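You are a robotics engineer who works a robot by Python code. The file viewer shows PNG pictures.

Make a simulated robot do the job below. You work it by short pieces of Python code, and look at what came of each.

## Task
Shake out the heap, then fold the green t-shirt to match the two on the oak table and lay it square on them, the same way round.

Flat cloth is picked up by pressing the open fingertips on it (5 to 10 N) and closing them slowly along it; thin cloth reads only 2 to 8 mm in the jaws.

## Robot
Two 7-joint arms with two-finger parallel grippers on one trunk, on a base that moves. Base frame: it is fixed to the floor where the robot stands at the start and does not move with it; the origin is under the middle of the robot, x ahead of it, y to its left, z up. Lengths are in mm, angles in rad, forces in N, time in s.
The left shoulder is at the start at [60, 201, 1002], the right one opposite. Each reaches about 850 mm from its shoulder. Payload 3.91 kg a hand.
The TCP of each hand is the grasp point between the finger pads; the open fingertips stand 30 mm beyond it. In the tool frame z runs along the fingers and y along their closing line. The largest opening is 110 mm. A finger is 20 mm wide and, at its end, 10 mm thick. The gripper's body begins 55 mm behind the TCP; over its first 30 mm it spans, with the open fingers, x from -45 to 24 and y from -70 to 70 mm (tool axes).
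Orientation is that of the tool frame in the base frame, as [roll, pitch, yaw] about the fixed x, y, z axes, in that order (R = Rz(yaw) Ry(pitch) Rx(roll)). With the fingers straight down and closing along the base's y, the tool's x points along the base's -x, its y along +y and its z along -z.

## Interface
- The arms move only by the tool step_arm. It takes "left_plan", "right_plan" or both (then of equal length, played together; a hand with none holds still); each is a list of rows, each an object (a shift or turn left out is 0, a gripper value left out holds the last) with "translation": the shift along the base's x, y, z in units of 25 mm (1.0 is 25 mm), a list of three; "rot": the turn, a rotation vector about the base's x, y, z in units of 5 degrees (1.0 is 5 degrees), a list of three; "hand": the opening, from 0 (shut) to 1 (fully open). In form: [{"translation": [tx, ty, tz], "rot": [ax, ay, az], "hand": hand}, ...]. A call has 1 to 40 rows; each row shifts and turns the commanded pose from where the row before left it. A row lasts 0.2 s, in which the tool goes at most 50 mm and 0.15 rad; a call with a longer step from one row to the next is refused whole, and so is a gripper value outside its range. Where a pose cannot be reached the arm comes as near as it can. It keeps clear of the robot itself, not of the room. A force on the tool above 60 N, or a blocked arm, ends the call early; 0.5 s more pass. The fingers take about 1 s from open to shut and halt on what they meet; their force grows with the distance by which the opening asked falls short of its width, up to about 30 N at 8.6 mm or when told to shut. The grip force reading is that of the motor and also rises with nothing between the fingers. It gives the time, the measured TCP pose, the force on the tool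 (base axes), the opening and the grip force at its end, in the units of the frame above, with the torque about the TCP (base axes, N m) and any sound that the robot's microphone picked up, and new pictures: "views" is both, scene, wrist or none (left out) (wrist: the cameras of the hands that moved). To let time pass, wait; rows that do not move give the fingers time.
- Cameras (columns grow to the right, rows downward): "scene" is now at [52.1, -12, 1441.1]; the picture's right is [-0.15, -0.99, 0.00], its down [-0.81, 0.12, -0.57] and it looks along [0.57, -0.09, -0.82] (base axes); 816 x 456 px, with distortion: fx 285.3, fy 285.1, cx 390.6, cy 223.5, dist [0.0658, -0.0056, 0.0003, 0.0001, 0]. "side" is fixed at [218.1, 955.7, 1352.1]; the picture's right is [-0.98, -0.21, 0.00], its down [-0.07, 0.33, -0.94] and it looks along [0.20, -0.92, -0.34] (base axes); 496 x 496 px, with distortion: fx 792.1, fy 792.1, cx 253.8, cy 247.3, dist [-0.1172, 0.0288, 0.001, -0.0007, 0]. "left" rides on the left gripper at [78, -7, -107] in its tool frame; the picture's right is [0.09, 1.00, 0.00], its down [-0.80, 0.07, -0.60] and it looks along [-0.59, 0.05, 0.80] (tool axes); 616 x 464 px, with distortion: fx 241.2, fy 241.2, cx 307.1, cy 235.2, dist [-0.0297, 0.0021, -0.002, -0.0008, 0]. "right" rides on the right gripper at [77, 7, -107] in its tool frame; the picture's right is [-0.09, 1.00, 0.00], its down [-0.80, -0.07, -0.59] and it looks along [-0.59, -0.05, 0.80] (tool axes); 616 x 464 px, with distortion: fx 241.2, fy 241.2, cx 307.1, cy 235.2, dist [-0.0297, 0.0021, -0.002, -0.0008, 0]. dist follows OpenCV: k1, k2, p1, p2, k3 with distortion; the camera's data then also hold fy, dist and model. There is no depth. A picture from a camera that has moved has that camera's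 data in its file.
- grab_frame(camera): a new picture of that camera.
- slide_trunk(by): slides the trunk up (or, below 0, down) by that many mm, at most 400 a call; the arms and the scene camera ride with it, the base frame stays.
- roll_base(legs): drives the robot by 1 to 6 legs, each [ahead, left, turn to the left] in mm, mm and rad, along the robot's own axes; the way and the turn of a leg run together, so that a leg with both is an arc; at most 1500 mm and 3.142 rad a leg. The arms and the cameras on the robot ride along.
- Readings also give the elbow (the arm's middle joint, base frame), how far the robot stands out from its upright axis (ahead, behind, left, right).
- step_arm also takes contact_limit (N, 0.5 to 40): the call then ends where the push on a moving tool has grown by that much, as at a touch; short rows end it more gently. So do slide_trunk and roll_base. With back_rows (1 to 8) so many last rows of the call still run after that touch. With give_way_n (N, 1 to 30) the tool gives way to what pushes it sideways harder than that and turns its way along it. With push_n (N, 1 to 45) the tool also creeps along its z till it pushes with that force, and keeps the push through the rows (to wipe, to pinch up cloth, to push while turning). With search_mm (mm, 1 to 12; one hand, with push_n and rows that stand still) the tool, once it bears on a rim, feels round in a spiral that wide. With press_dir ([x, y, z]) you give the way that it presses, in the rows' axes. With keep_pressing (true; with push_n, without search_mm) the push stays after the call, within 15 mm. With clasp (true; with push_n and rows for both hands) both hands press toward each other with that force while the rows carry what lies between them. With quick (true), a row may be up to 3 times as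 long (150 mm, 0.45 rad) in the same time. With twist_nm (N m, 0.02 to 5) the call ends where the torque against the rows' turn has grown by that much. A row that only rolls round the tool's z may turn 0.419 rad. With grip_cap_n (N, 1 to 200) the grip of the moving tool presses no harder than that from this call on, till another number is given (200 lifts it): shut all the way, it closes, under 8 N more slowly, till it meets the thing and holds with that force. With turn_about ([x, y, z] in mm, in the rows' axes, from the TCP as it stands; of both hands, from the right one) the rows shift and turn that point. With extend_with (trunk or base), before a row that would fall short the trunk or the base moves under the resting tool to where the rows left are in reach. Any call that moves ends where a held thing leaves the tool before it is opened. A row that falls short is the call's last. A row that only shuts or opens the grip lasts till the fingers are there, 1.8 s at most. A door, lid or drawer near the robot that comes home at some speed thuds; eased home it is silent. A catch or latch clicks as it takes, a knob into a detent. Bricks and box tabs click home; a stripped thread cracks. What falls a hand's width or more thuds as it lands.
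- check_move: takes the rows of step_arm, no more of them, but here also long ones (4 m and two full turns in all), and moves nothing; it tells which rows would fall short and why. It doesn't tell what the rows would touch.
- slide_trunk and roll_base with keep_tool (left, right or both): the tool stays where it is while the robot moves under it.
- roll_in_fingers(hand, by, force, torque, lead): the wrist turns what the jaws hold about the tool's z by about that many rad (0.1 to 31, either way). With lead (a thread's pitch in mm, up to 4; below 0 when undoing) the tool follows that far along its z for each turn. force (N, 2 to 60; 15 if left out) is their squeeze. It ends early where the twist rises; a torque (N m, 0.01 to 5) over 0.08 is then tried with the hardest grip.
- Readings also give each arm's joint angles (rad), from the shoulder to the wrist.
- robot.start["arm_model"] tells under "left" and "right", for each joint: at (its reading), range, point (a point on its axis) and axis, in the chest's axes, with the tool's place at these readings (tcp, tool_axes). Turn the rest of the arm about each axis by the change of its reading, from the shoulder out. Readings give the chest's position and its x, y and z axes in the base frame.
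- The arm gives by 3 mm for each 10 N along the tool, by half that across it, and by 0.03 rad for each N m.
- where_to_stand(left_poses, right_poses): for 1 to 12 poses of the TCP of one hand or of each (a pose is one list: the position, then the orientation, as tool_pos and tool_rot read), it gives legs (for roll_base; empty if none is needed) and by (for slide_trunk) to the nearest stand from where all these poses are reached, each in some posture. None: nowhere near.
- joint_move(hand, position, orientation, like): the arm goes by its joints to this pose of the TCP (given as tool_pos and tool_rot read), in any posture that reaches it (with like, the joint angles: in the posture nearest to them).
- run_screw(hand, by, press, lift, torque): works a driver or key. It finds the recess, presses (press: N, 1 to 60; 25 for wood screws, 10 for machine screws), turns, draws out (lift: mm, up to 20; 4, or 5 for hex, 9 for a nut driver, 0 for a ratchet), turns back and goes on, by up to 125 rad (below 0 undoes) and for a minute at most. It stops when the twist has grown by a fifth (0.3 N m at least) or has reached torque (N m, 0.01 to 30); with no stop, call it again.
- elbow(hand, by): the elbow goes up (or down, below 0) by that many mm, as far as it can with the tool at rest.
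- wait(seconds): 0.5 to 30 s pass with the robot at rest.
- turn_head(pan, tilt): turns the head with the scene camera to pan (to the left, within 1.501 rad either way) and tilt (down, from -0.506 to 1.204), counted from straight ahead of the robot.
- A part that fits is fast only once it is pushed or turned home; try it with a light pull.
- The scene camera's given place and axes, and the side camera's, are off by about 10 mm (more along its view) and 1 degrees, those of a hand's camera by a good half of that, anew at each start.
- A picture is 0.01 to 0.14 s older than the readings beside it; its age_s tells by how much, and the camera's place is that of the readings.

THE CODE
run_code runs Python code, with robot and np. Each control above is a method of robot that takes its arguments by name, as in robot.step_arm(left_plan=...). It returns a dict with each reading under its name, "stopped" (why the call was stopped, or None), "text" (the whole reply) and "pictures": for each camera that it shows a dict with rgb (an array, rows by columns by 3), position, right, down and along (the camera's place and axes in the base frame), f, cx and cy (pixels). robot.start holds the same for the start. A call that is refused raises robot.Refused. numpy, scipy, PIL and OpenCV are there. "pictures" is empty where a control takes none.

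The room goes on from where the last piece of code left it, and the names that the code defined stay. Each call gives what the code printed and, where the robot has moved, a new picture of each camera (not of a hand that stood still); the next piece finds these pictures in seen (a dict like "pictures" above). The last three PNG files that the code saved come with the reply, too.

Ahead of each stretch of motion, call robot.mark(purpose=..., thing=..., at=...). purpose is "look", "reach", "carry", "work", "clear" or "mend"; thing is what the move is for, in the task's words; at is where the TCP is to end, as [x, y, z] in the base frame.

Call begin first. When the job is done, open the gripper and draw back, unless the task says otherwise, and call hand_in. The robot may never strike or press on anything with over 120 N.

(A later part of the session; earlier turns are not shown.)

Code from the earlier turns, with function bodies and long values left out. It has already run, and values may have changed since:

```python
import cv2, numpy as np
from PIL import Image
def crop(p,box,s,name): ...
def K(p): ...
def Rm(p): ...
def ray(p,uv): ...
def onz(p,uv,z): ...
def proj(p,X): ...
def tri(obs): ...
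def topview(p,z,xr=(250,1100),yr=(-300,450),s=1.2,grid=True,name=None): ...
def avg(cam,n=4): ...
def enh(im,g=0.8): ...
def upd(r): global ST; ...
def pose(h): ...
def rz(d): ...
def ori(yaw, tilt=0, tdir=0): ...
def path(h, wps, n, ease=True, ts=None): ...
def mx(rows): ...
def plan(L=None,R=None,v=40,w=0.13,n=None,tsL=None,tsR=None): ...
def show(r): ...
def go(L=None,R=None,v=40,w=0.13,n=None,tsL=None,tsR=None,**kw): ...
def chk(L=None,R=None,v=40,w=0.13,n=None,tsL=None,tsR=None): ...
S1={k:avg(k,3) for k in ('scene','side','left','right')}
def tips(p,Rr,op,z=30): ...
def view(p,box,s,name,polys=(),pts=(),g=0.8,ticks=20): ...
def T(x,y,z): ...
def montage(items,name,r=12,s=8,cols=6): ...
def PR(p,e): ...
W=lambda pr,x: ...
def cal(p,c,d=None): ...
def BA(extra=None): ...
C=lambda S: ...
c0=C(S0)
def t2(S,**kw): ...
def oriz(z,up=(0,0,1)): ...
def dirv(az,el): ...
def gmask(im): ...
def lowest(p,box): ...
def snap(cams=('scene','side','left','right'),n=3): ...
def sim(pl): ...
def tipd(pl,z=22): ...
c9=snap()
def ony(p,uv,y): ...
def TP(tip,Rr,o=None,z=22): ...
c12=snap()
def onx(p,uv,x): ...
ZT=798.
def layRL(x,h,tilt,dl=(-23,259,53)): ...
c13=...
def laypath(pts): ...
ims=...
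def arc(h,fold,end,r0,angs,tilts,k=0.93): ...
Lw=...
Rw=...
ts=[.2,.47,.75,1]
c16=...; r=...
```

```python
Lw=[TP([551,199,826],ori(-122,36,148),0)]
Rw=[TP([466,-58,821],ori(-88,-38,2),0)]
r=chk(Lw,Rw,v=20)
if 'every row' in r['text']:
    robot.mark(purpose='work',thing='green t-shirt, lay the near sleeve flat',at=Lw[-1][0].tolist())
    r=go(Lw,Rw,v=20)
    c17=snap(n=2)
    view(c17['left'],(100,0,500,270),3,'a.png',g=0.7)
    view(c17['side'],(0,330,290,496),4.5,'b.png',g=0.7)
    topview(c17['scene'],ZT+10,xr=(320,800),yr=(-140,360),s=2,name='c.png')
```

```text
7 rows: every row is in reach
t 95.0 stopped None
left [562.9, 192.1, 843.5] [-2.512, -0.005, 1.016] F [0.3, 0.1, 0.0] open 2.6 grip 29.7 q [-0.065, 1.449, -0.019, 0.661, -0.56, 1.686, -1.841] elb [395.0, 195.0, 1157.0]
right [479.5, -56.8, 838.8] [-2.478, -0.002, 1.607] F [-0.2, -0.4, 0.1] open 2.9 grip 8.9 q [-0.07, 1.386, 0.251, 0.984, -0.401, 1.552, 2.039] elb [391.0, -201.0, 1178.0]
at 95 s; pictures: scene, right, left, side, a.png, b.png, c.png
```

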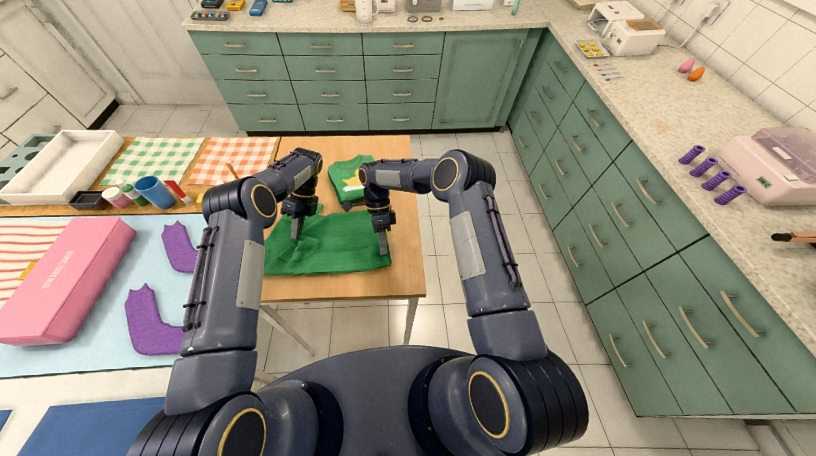

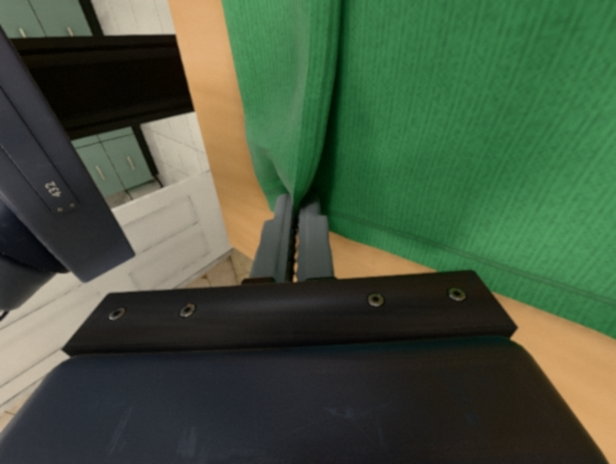

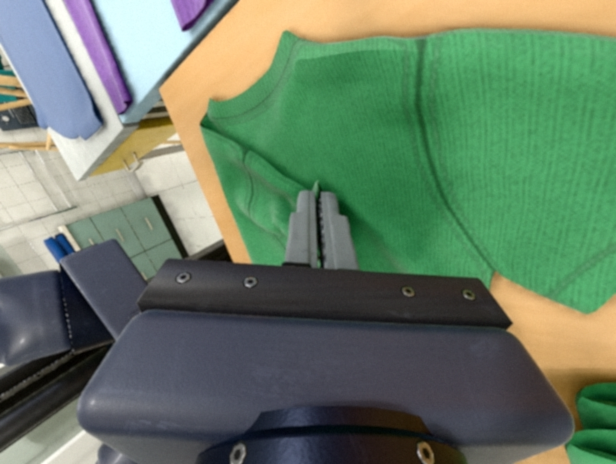

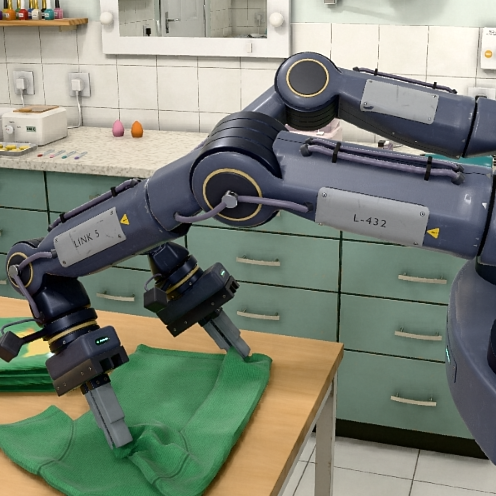

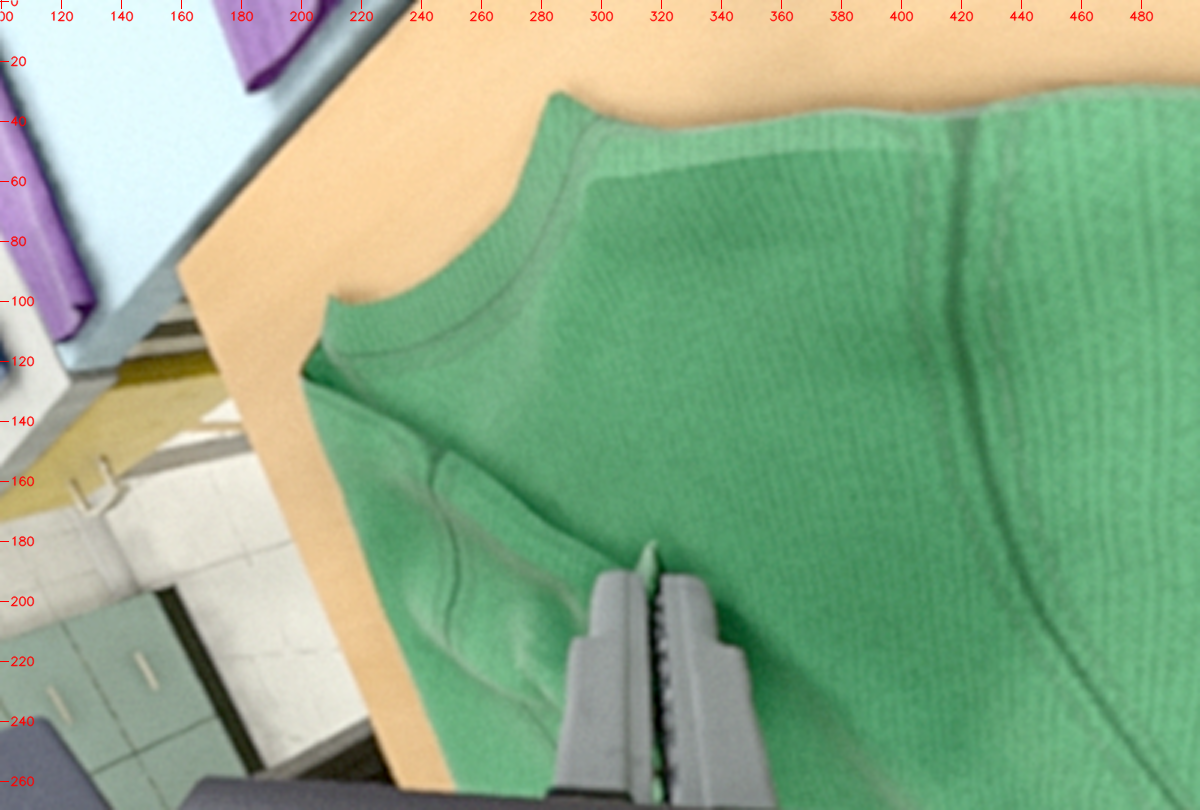

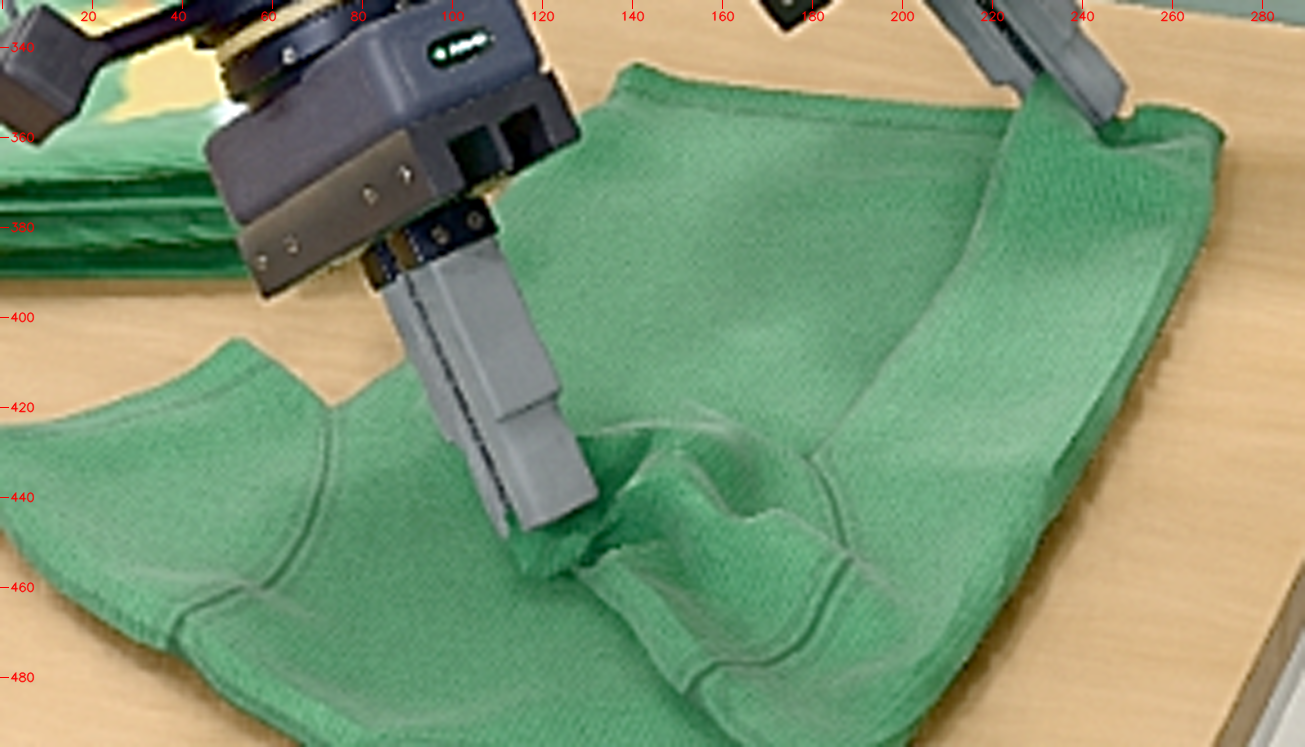

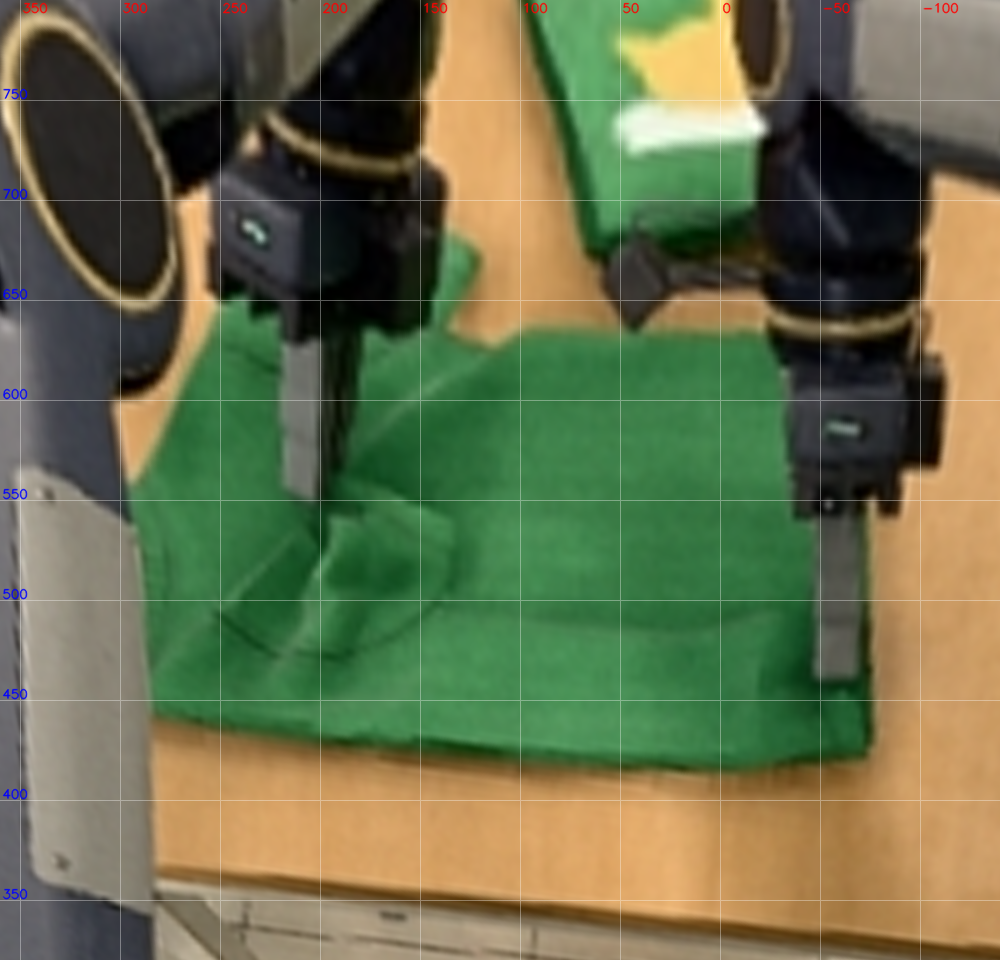

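```python
pL,RL=pose('left');pR,RR=pose('right')
OL=ori(-131,12,55); OR=ori(-90)
gL=np.array([711,171,0.]); gR=np.array([624,-55,0.])
Lw=[(W((pL,RL),[0,0,-30]),RL,20),TP([640,178,885],ori(-126,22,120),34,z=30),TP(gL+[0,0,850],OL,34,z=30)]
Rw=[(W((pR,RR),[0,0,-32]),RR,20),TP([560,-56,880],ori(-89,-16,0),34,z=30),TP(gR+[0,0,850],OR,34,z=30)]
ts=[.27,.65,1]
r=chk(Lw,Rw,v=22,tsL=ts,tsR=ts)
if 'every row' in r['text']:
    robot.mark(purpose='clear',thing='green t-shirt, near side',at=Lw[0][0].tolist())
    r=upd(robot.step_arm(left_plan=[{'hand':20/110}],right_plan=[{'hand':20/110}]))
    robot.mark(purpose='reach',thing='green t-shirt, far cuff and far hem corner',at=Lw[-1][0].tolist())
    r=go(Lw,Rw,v=22,tsL=ts,tsR=ts)
    c18=snap(n=2)
    a=view(c18['left'],(160,60,460,270),2.6,None,g=0.7,polys=tips(*TP(gL+[0,0,803],OL,z=30)[:2],34))
    b=view(c18['right'],(160,60,460,270),2.6,None,g=0.7,polys=tips(*TP(gR+[0,0,803],OR,z=30)[:2],34))
    Image.fromarray(np.hstack([a,b])).save('a.png')
    view(c18['side'],(0,330,290,496),4.5,'b.png',g=0.7)
    topview(c18['scene'],ZT+10,xr=(320,800),yr=(-140,360),s=2,name='c.png')
```

```text
15 rows: every row is in reach
t 99.5 stopped None
left [706.9, 166.0, 878.7] [-3.115, -0.211, 0.852] F [-0.5, -0.1, 0.6] open 33.5 grip 0.0 q [-0.082, 1.384, 0.031, 0.567, -0.618, 1.176, -1.983] elb [391.0, 197.0, 1181.0]
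right [624.4, -54.5, 879.4] [3.14, -0.002, 1.567] F [-0.3, -0.2, -0.3] open 33.9 grip 0.1 q [-0.133, 1.26, 0.213, 0.939, -0.616, 1.108, 2.107] elb [379.0, -197.0, 1224.0]
at 99 s; pictures: scene, right, left, side, a.png, b.png, c.png
```

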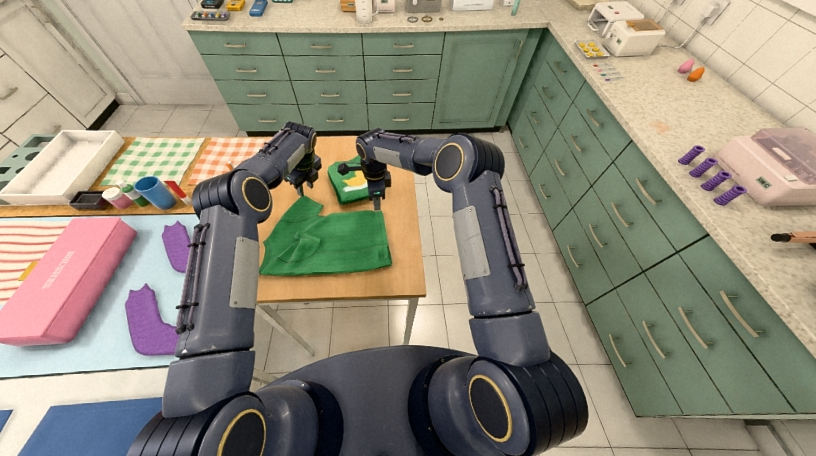

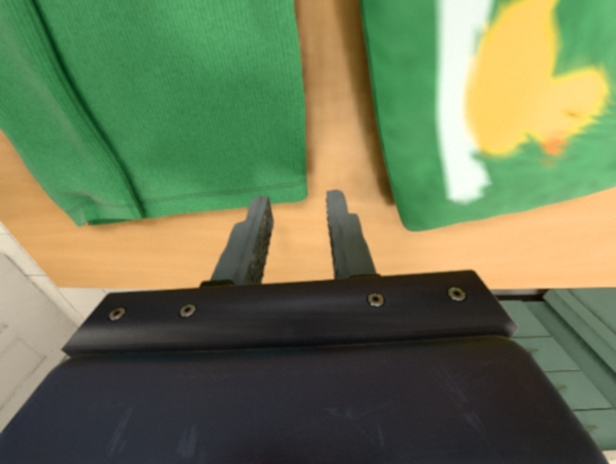

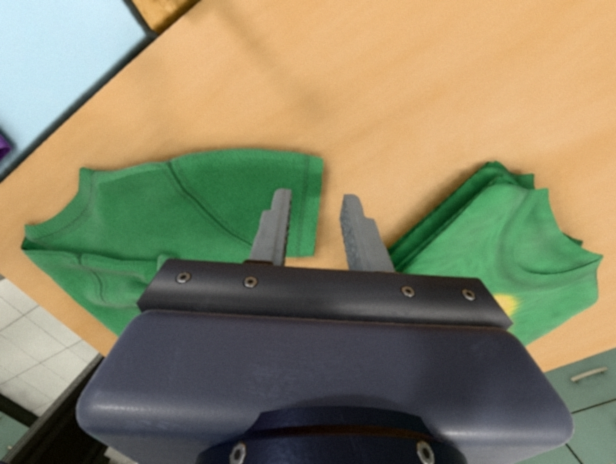

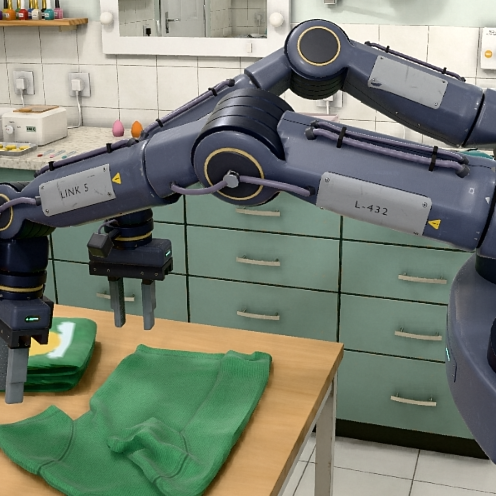

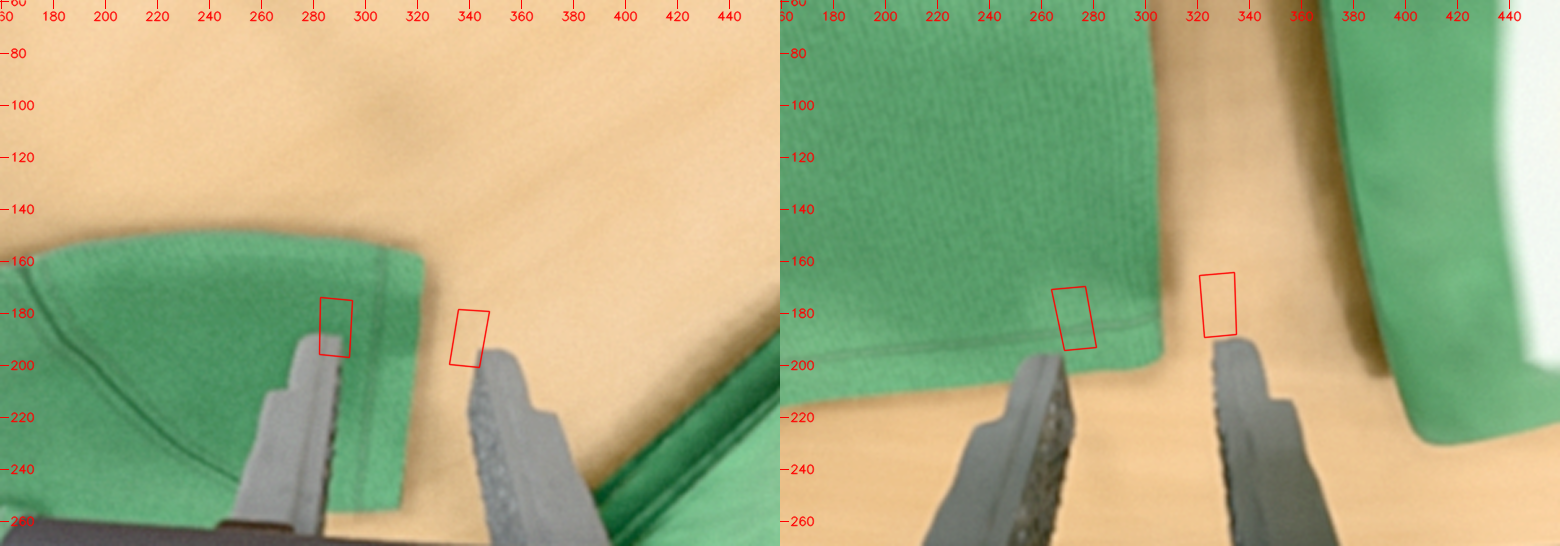

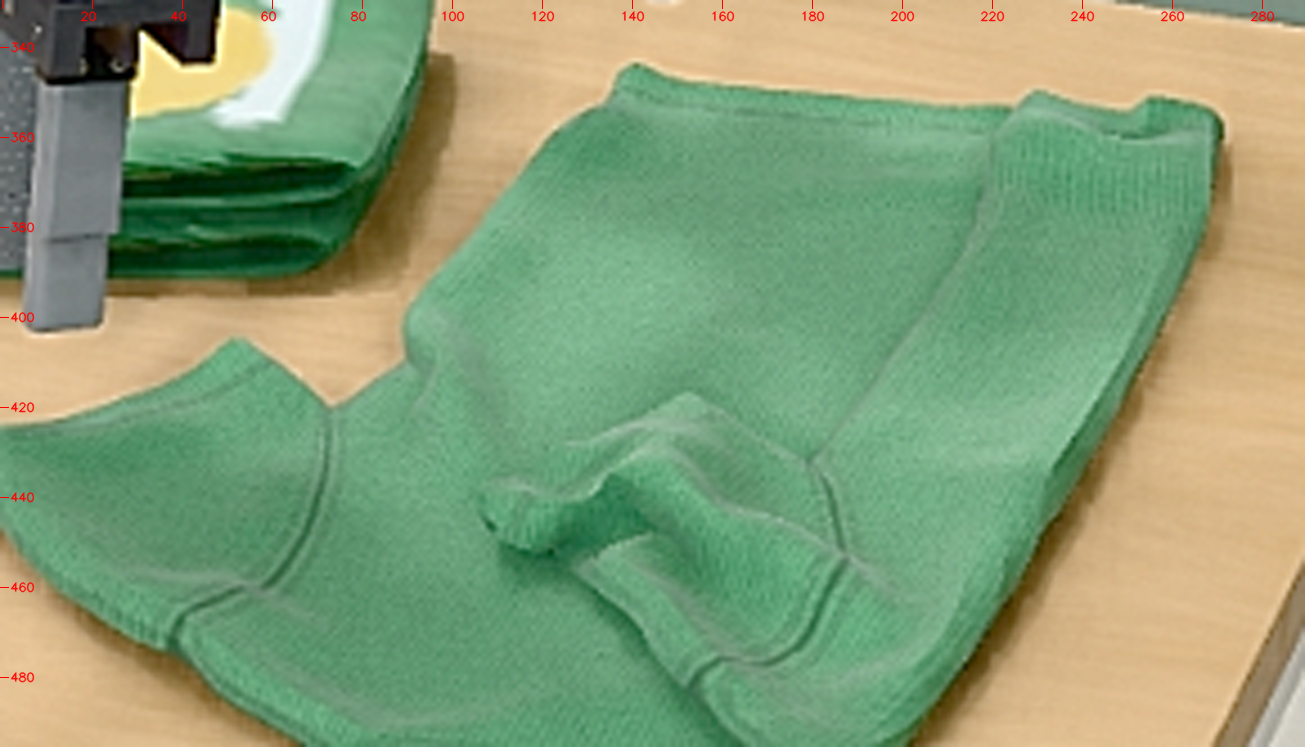

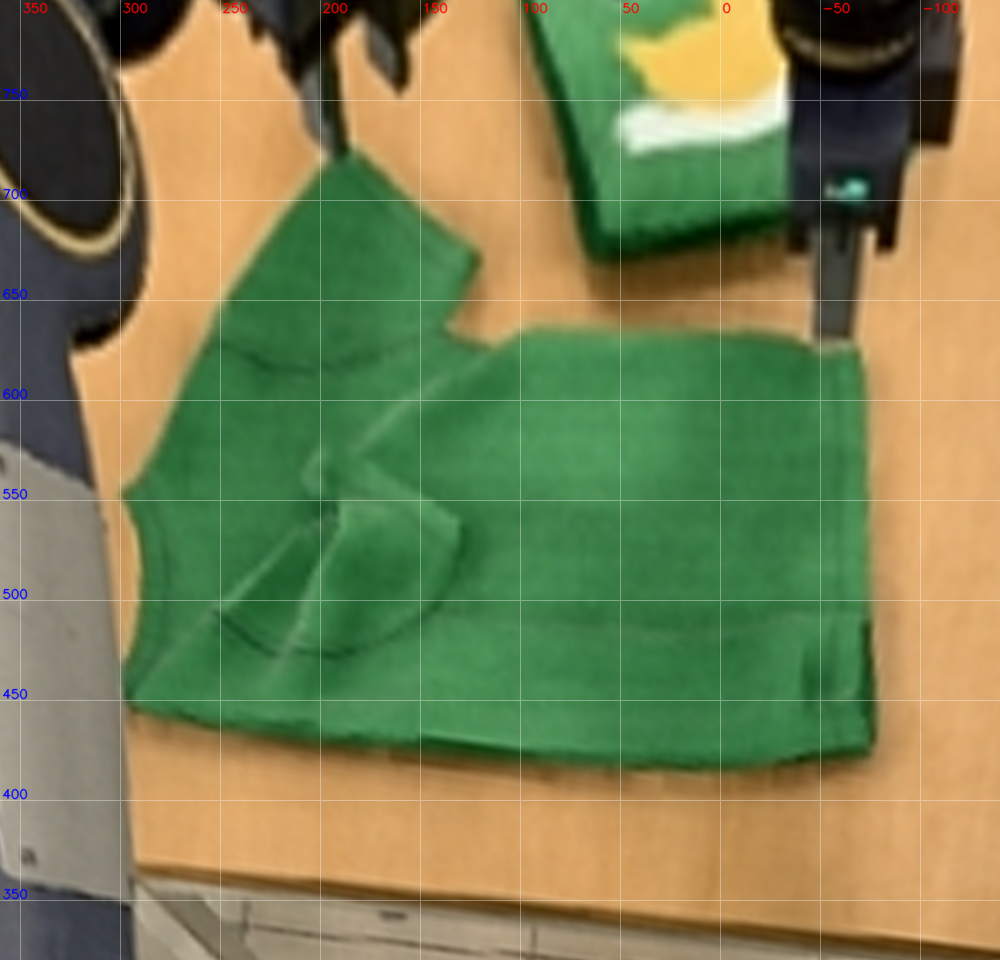

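```python
robot.mark(purpose='reach',thing='green t-shirt, far cuff and far hem corner',at=[705,165,830])
r=go([TP(gL+[0,0,809],OL,34,z=30)],[TP(gR+[0,0,807],OR,34,z=30)],v=15)
rows=[{'hand':34/110}]*4
r=upd(robot.step_arm(left_plan=rows,right_plan=rows,push_n=7,keep_pressing=True)); show(r); print(r['left_moment'],r['right_moment'])
print(W(pose('left'),[0,0,30]),W(pose('right'),[0,0,30]))
```

```text
t 100.7 stopped None
left [707.6, 165.8, 838.6] [-3.128, -0.208, 0.853] F [-0.3, -0.8, 0.4] open 33.5 grip 0.0 q [-0.059, 1.457, 0.03, 0.538, -0.62, 1.119, -1.979] elb [395.0, 196.0, 1155.0]
right [624.3, -55.4, 837.5] [3.142, -0.002, 1.576] F [-0.3, -0.2, -0.3] open 33.9 grip 0.0 q [-0.119, 1.337, 0.19, 0.915, -0.621, 1.049, 2.093] elb [387.0, -191.9, 1199.0]
t 101.7 stopped None
left [708.9, 166.5, 832.9] [-3.128, -0.208, 0.853] F [-1.8, -0.8, 8.1] open 33.8 grip 0.4 q [-0.054, 1.484, 0.03, 0.503, -0.618, 1.124, -1.988] elb [396.0, 194.0, 1146.0]
right [623.6, -55.7, 832.4] [-3.14, 0.0, 1.576] F [-0.1, -0.5, 7.3] open 33.9 grip 0.2 q [-0.117, 1.351, 0.187, 0.904, -0.621, 1.045, 2.089] elb [388.0, -191.0, 1195.0]
[0.09, 0.21, 0.05] [-0.04, 0.13, 0.03]
[712.66715241 171.43427232 803.54933528] [623.55222106 -55.70024863 802.40003805]
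at 102 s; pictures: scene, right, left, side
```

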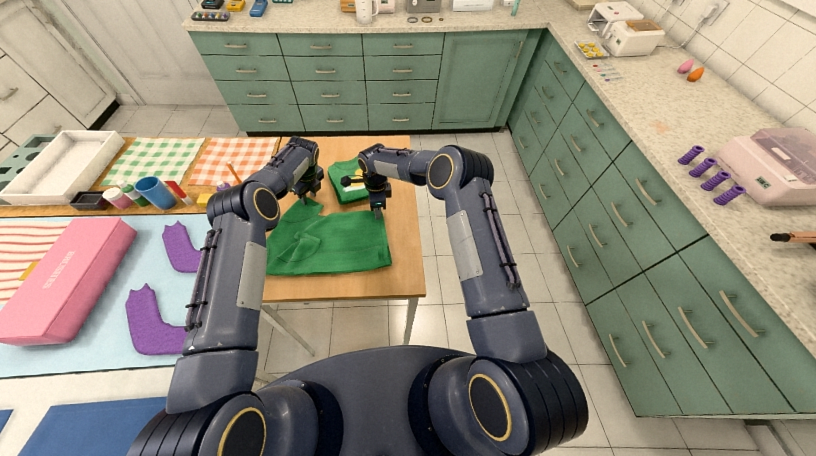

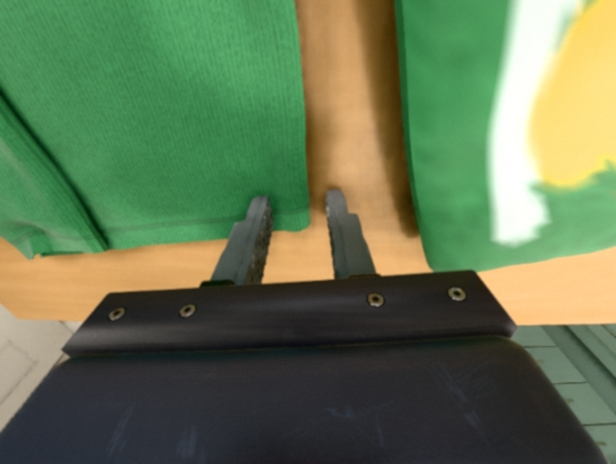

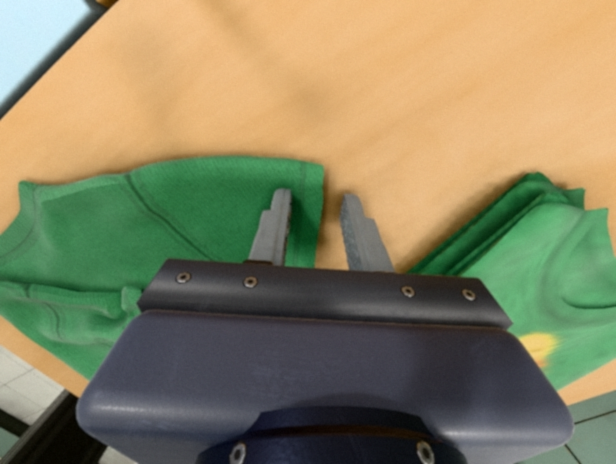

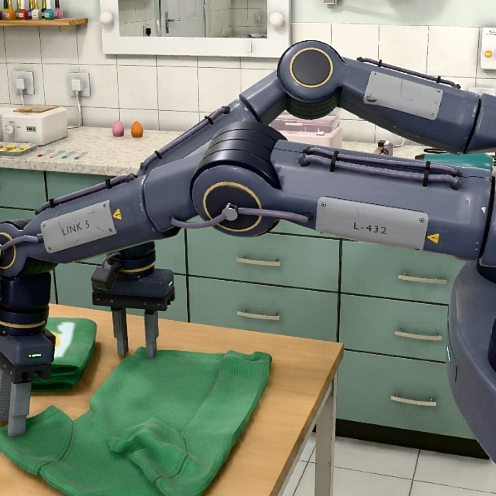

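```python
def pinch(dirs,o0,comp,F=7,n=6):
    pl={}
    for h,dv in dirs.items():
        dv=np.array(dv,float);dv/=np.linalg.norm(dv)
        os_=np.linspace(o0,0,n+1)[1:]
        pl[h+'_plan']=[{'hand':float(o)/110,'translation':(dv*comp/n/25).tolist()} for o in os_]+[{'hand':0}]*2
    r=upd(robot.step_arm(**pl,push_n=F)); show(r); return r
r=pinch({'left':[-0.755,0.655,0],'right':[-1,0,0]},34,12)
c19=snap(n=1)
a=view(c19['left'],(200,100,420,270),3.5,None,g=0.7);b=view(c19['right'],(200,100,420,270),3.5,None,g=0.7)
Image.fromarray(np.hstack([a,b])).save('a.png')
topview(c19['scene'],ZT+8,xr=(320,800),yr=(-140,360),s=2,name='c.png');
```

```text
t 103.7 stopped None
left [700.9, 174.1, 833.2] [-3.124, -0.209, 0.855] F [-0.3, -2.3, 7.0] open 2.8 grip 29.9 q [-0.045, 1.435, 0.021, 0.6, -0.625, 1.08, -1.967] elb [395.0, 203.0, 1161.0]
right [612.9, -55.8, 832.5] [3.136, -0.002, 1.572] F [1.6, 0.4, 6.7] open 2.5 grip 30.4 q [-0.119, 1.316, 0.176, 0.984, -0.627, 1.0, 2.122] elb [385.0, -194.0, 1206.0]
at 104 s; pictures: scene, right, left, side, a.png, c.png
```

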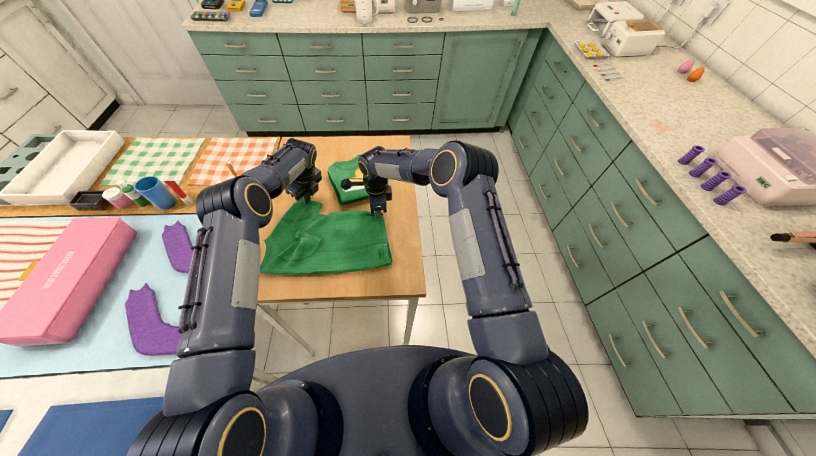

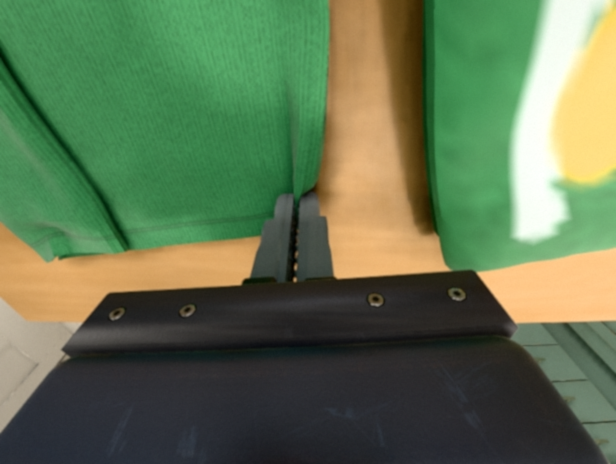

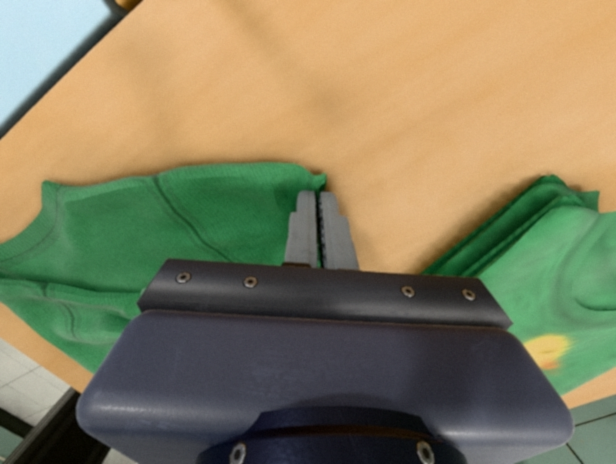

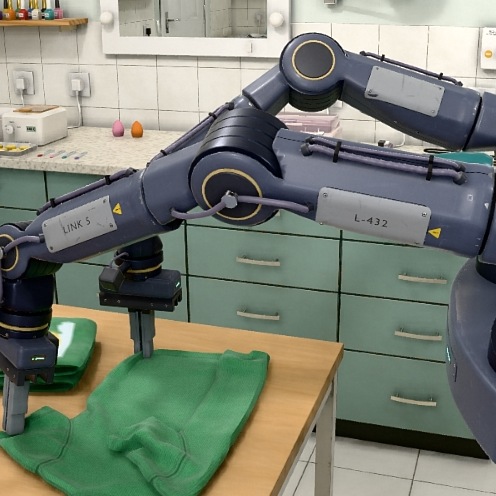

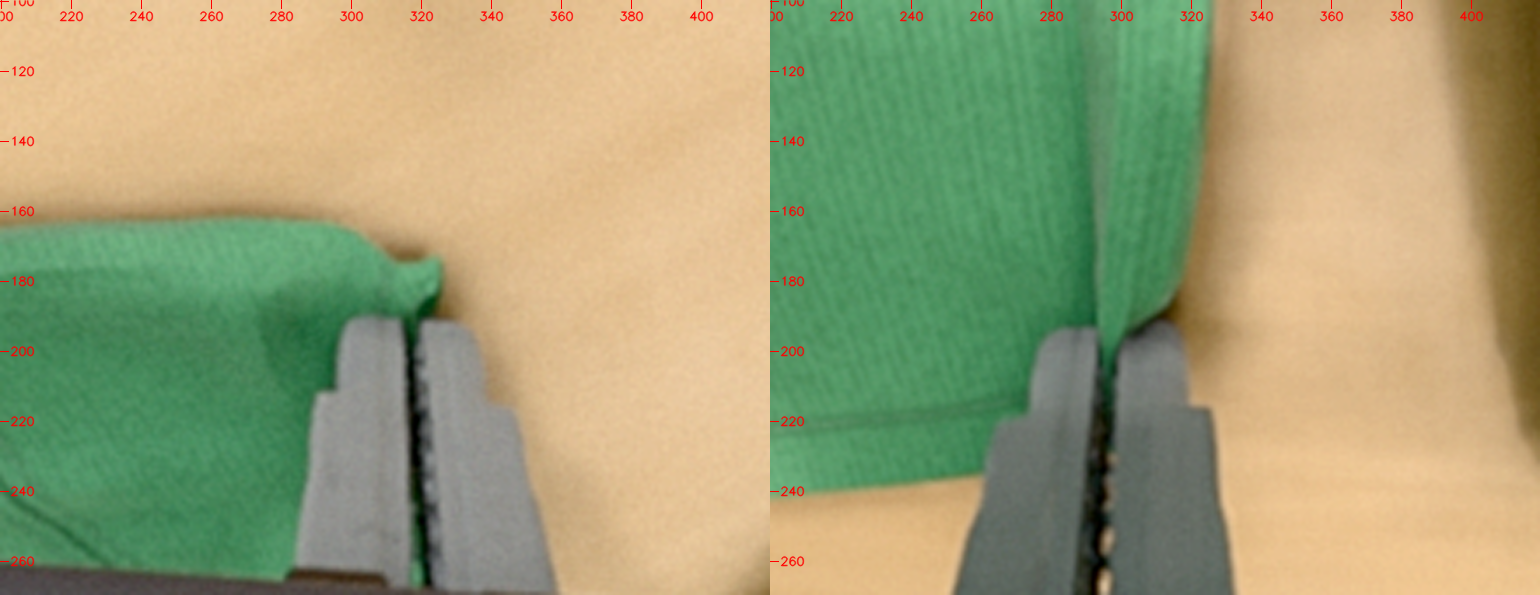

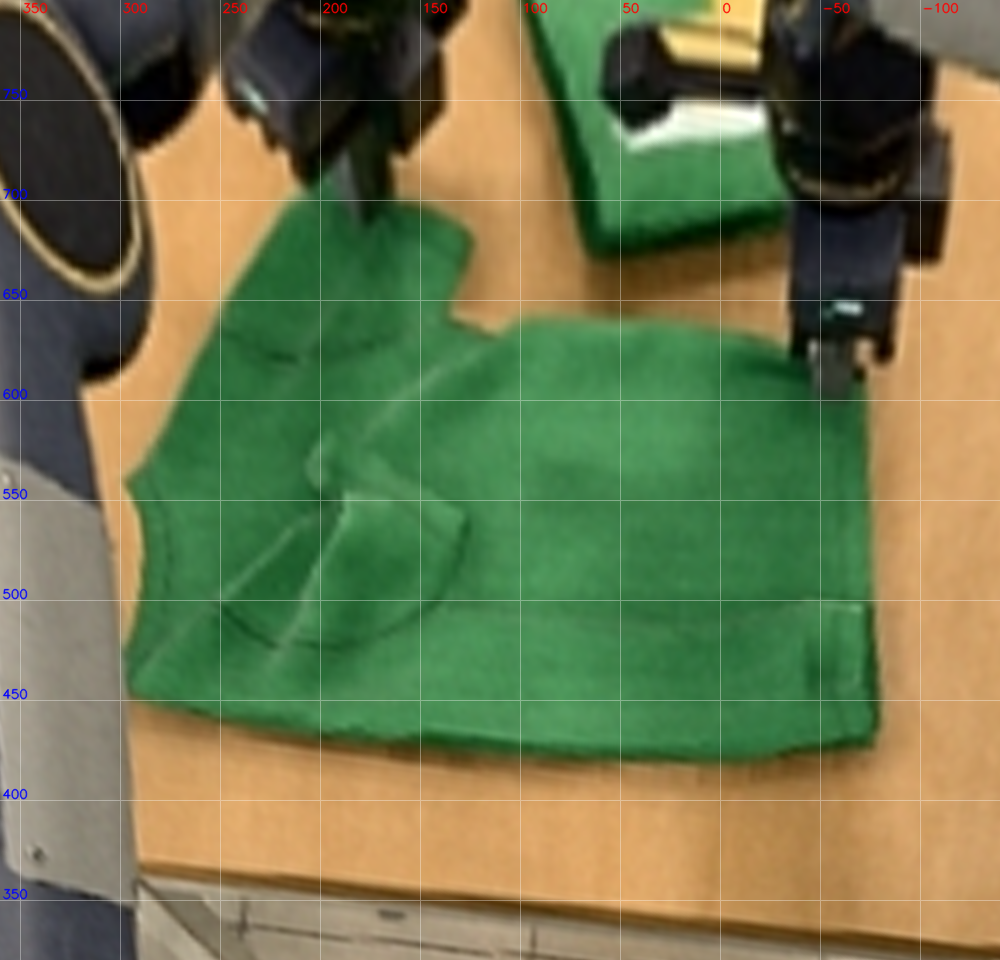

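```python
print(W(pose('left'),[0,0,30]),W(pose('right'),[0,0,30]))
def fold2(tR=42,tL=38):
    Lw=[TP([684,182,853],ori(-120,12,80),0,z=30),TP([645,185,893],ori(-106,15,90),0,z=30),TP([590,189,910],ori(-92,18,75),0,z=30),TP([535,194,893],ori(-75,27,50),0,z=30),TP([500,198,862],ori(-63,34,38),0,z=30),TP([484,199,838],ori(-57,tL,33),0,z=30)]
    Rw=[TP([606,-55,821],ori(-90,3,0),0,z=30),TP([593,-55,835],ori(-91,9,0),0,z=30),TP([574,-54,841],ori(-92,18,-2),0,z=30),TP([553,-53,837],ori(-93,tR*.68,-3),0,z=30),TP([540,-52,827],ori(-94,tR*.88,-4),0,z=30),TP([533,-52,818],ori(-94,tR,-4),0,z=30)]
    return Lw,Rw,[.17,.35,.54,.74,.89,1]
for tR in (50,40,30):
    Lw,Rw,ts=fold2(tR); chk(Lw,Rw,v=22,tsL=ts,tsR=ts)
print(tipd(plan(Lw,Rw,v=22,tsL=ts,tsR=ts),30))
```

```text
[704.58574256 179.14238523 803.85737481] [613.06770639 -55.73979907 802.50052916]
20 rows: every row is in reach
20 rows: every row is in reach
20 rows: every row is in reach
[252, 252, 251, 251, 251, 251, 251, 252, 252, 252, 252, 253, 253, 253, 253, 254, 254, 255, 256, 256, 256]
at 104 s; pictures: scene, side
```

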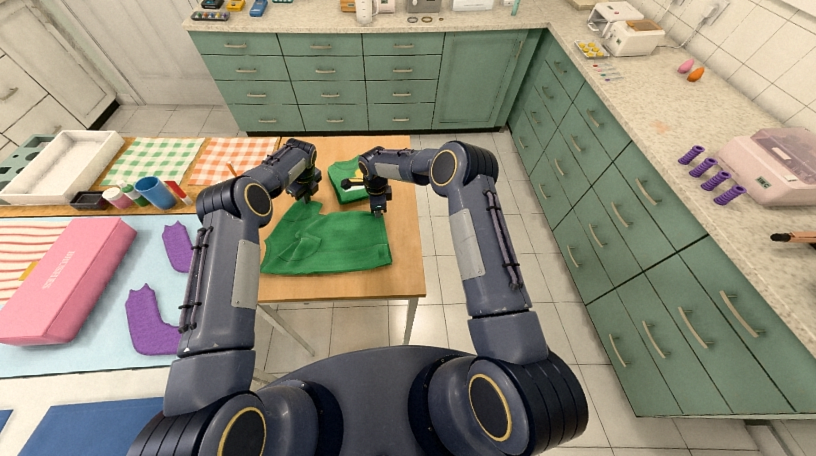

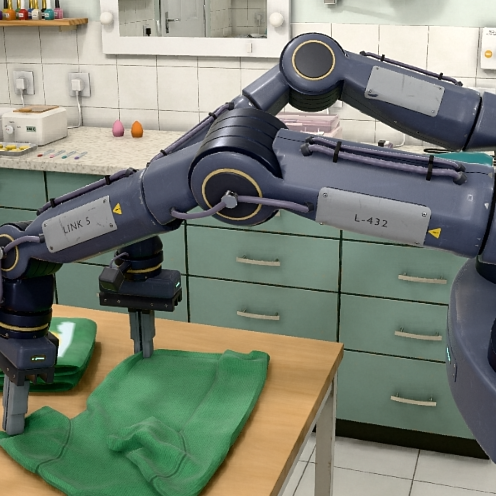

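```python
Lw,Rw,ts=fold2(41)
robot.mark(purpose='work',thing='green t-shirt, fold the far side over the back',at=Lw[-1][0].tolist())
r=go(Lw,Rw,v=22,tsL=ts,tsR=ts)
c20=snap(n=2)
Image.fromarray(np.hstack([topview(c20['left'],ZT+14,xr=(380,680),yr=(60,340),s=2.5),topview(c20['right'],ZT+10,xr=(380,680),yr=(-120,160),s=2.5)])).save('a.png')
view(c20['side'],(0,320,290,496),4.5,'b.png',g=0.7)
topview(c20['scene'],ZT+12,xr=(350,700),yr=(-120,340),s=2.5,name='c.png');
```

```text
t 108.8 stopped None
left [466.8, 190.1, 857.9] [2.484, 0.0, 2.143] F [-0.2, -0.4, 0.4] open 2.4 grip 29.8 q [-0.202, 0.946, -0.063, 2.105, -2.08, 0.803, 1.121] elb [329.0, 218.0, 1316.0]
right [512.7, -50.1, 838.2] [2.433, 0.003, 1.499] F [-0.1, -0.1, -0.2] open 2.4 grip 30.0 q [-1.105, 1.518, -0.923, 1.915, -0.365, -0.347, 2.929] elb [212.0, 76.0, 1232.0]
at 109 s; pictures: scene, right, left, side, a.png, b.png, c.png
```

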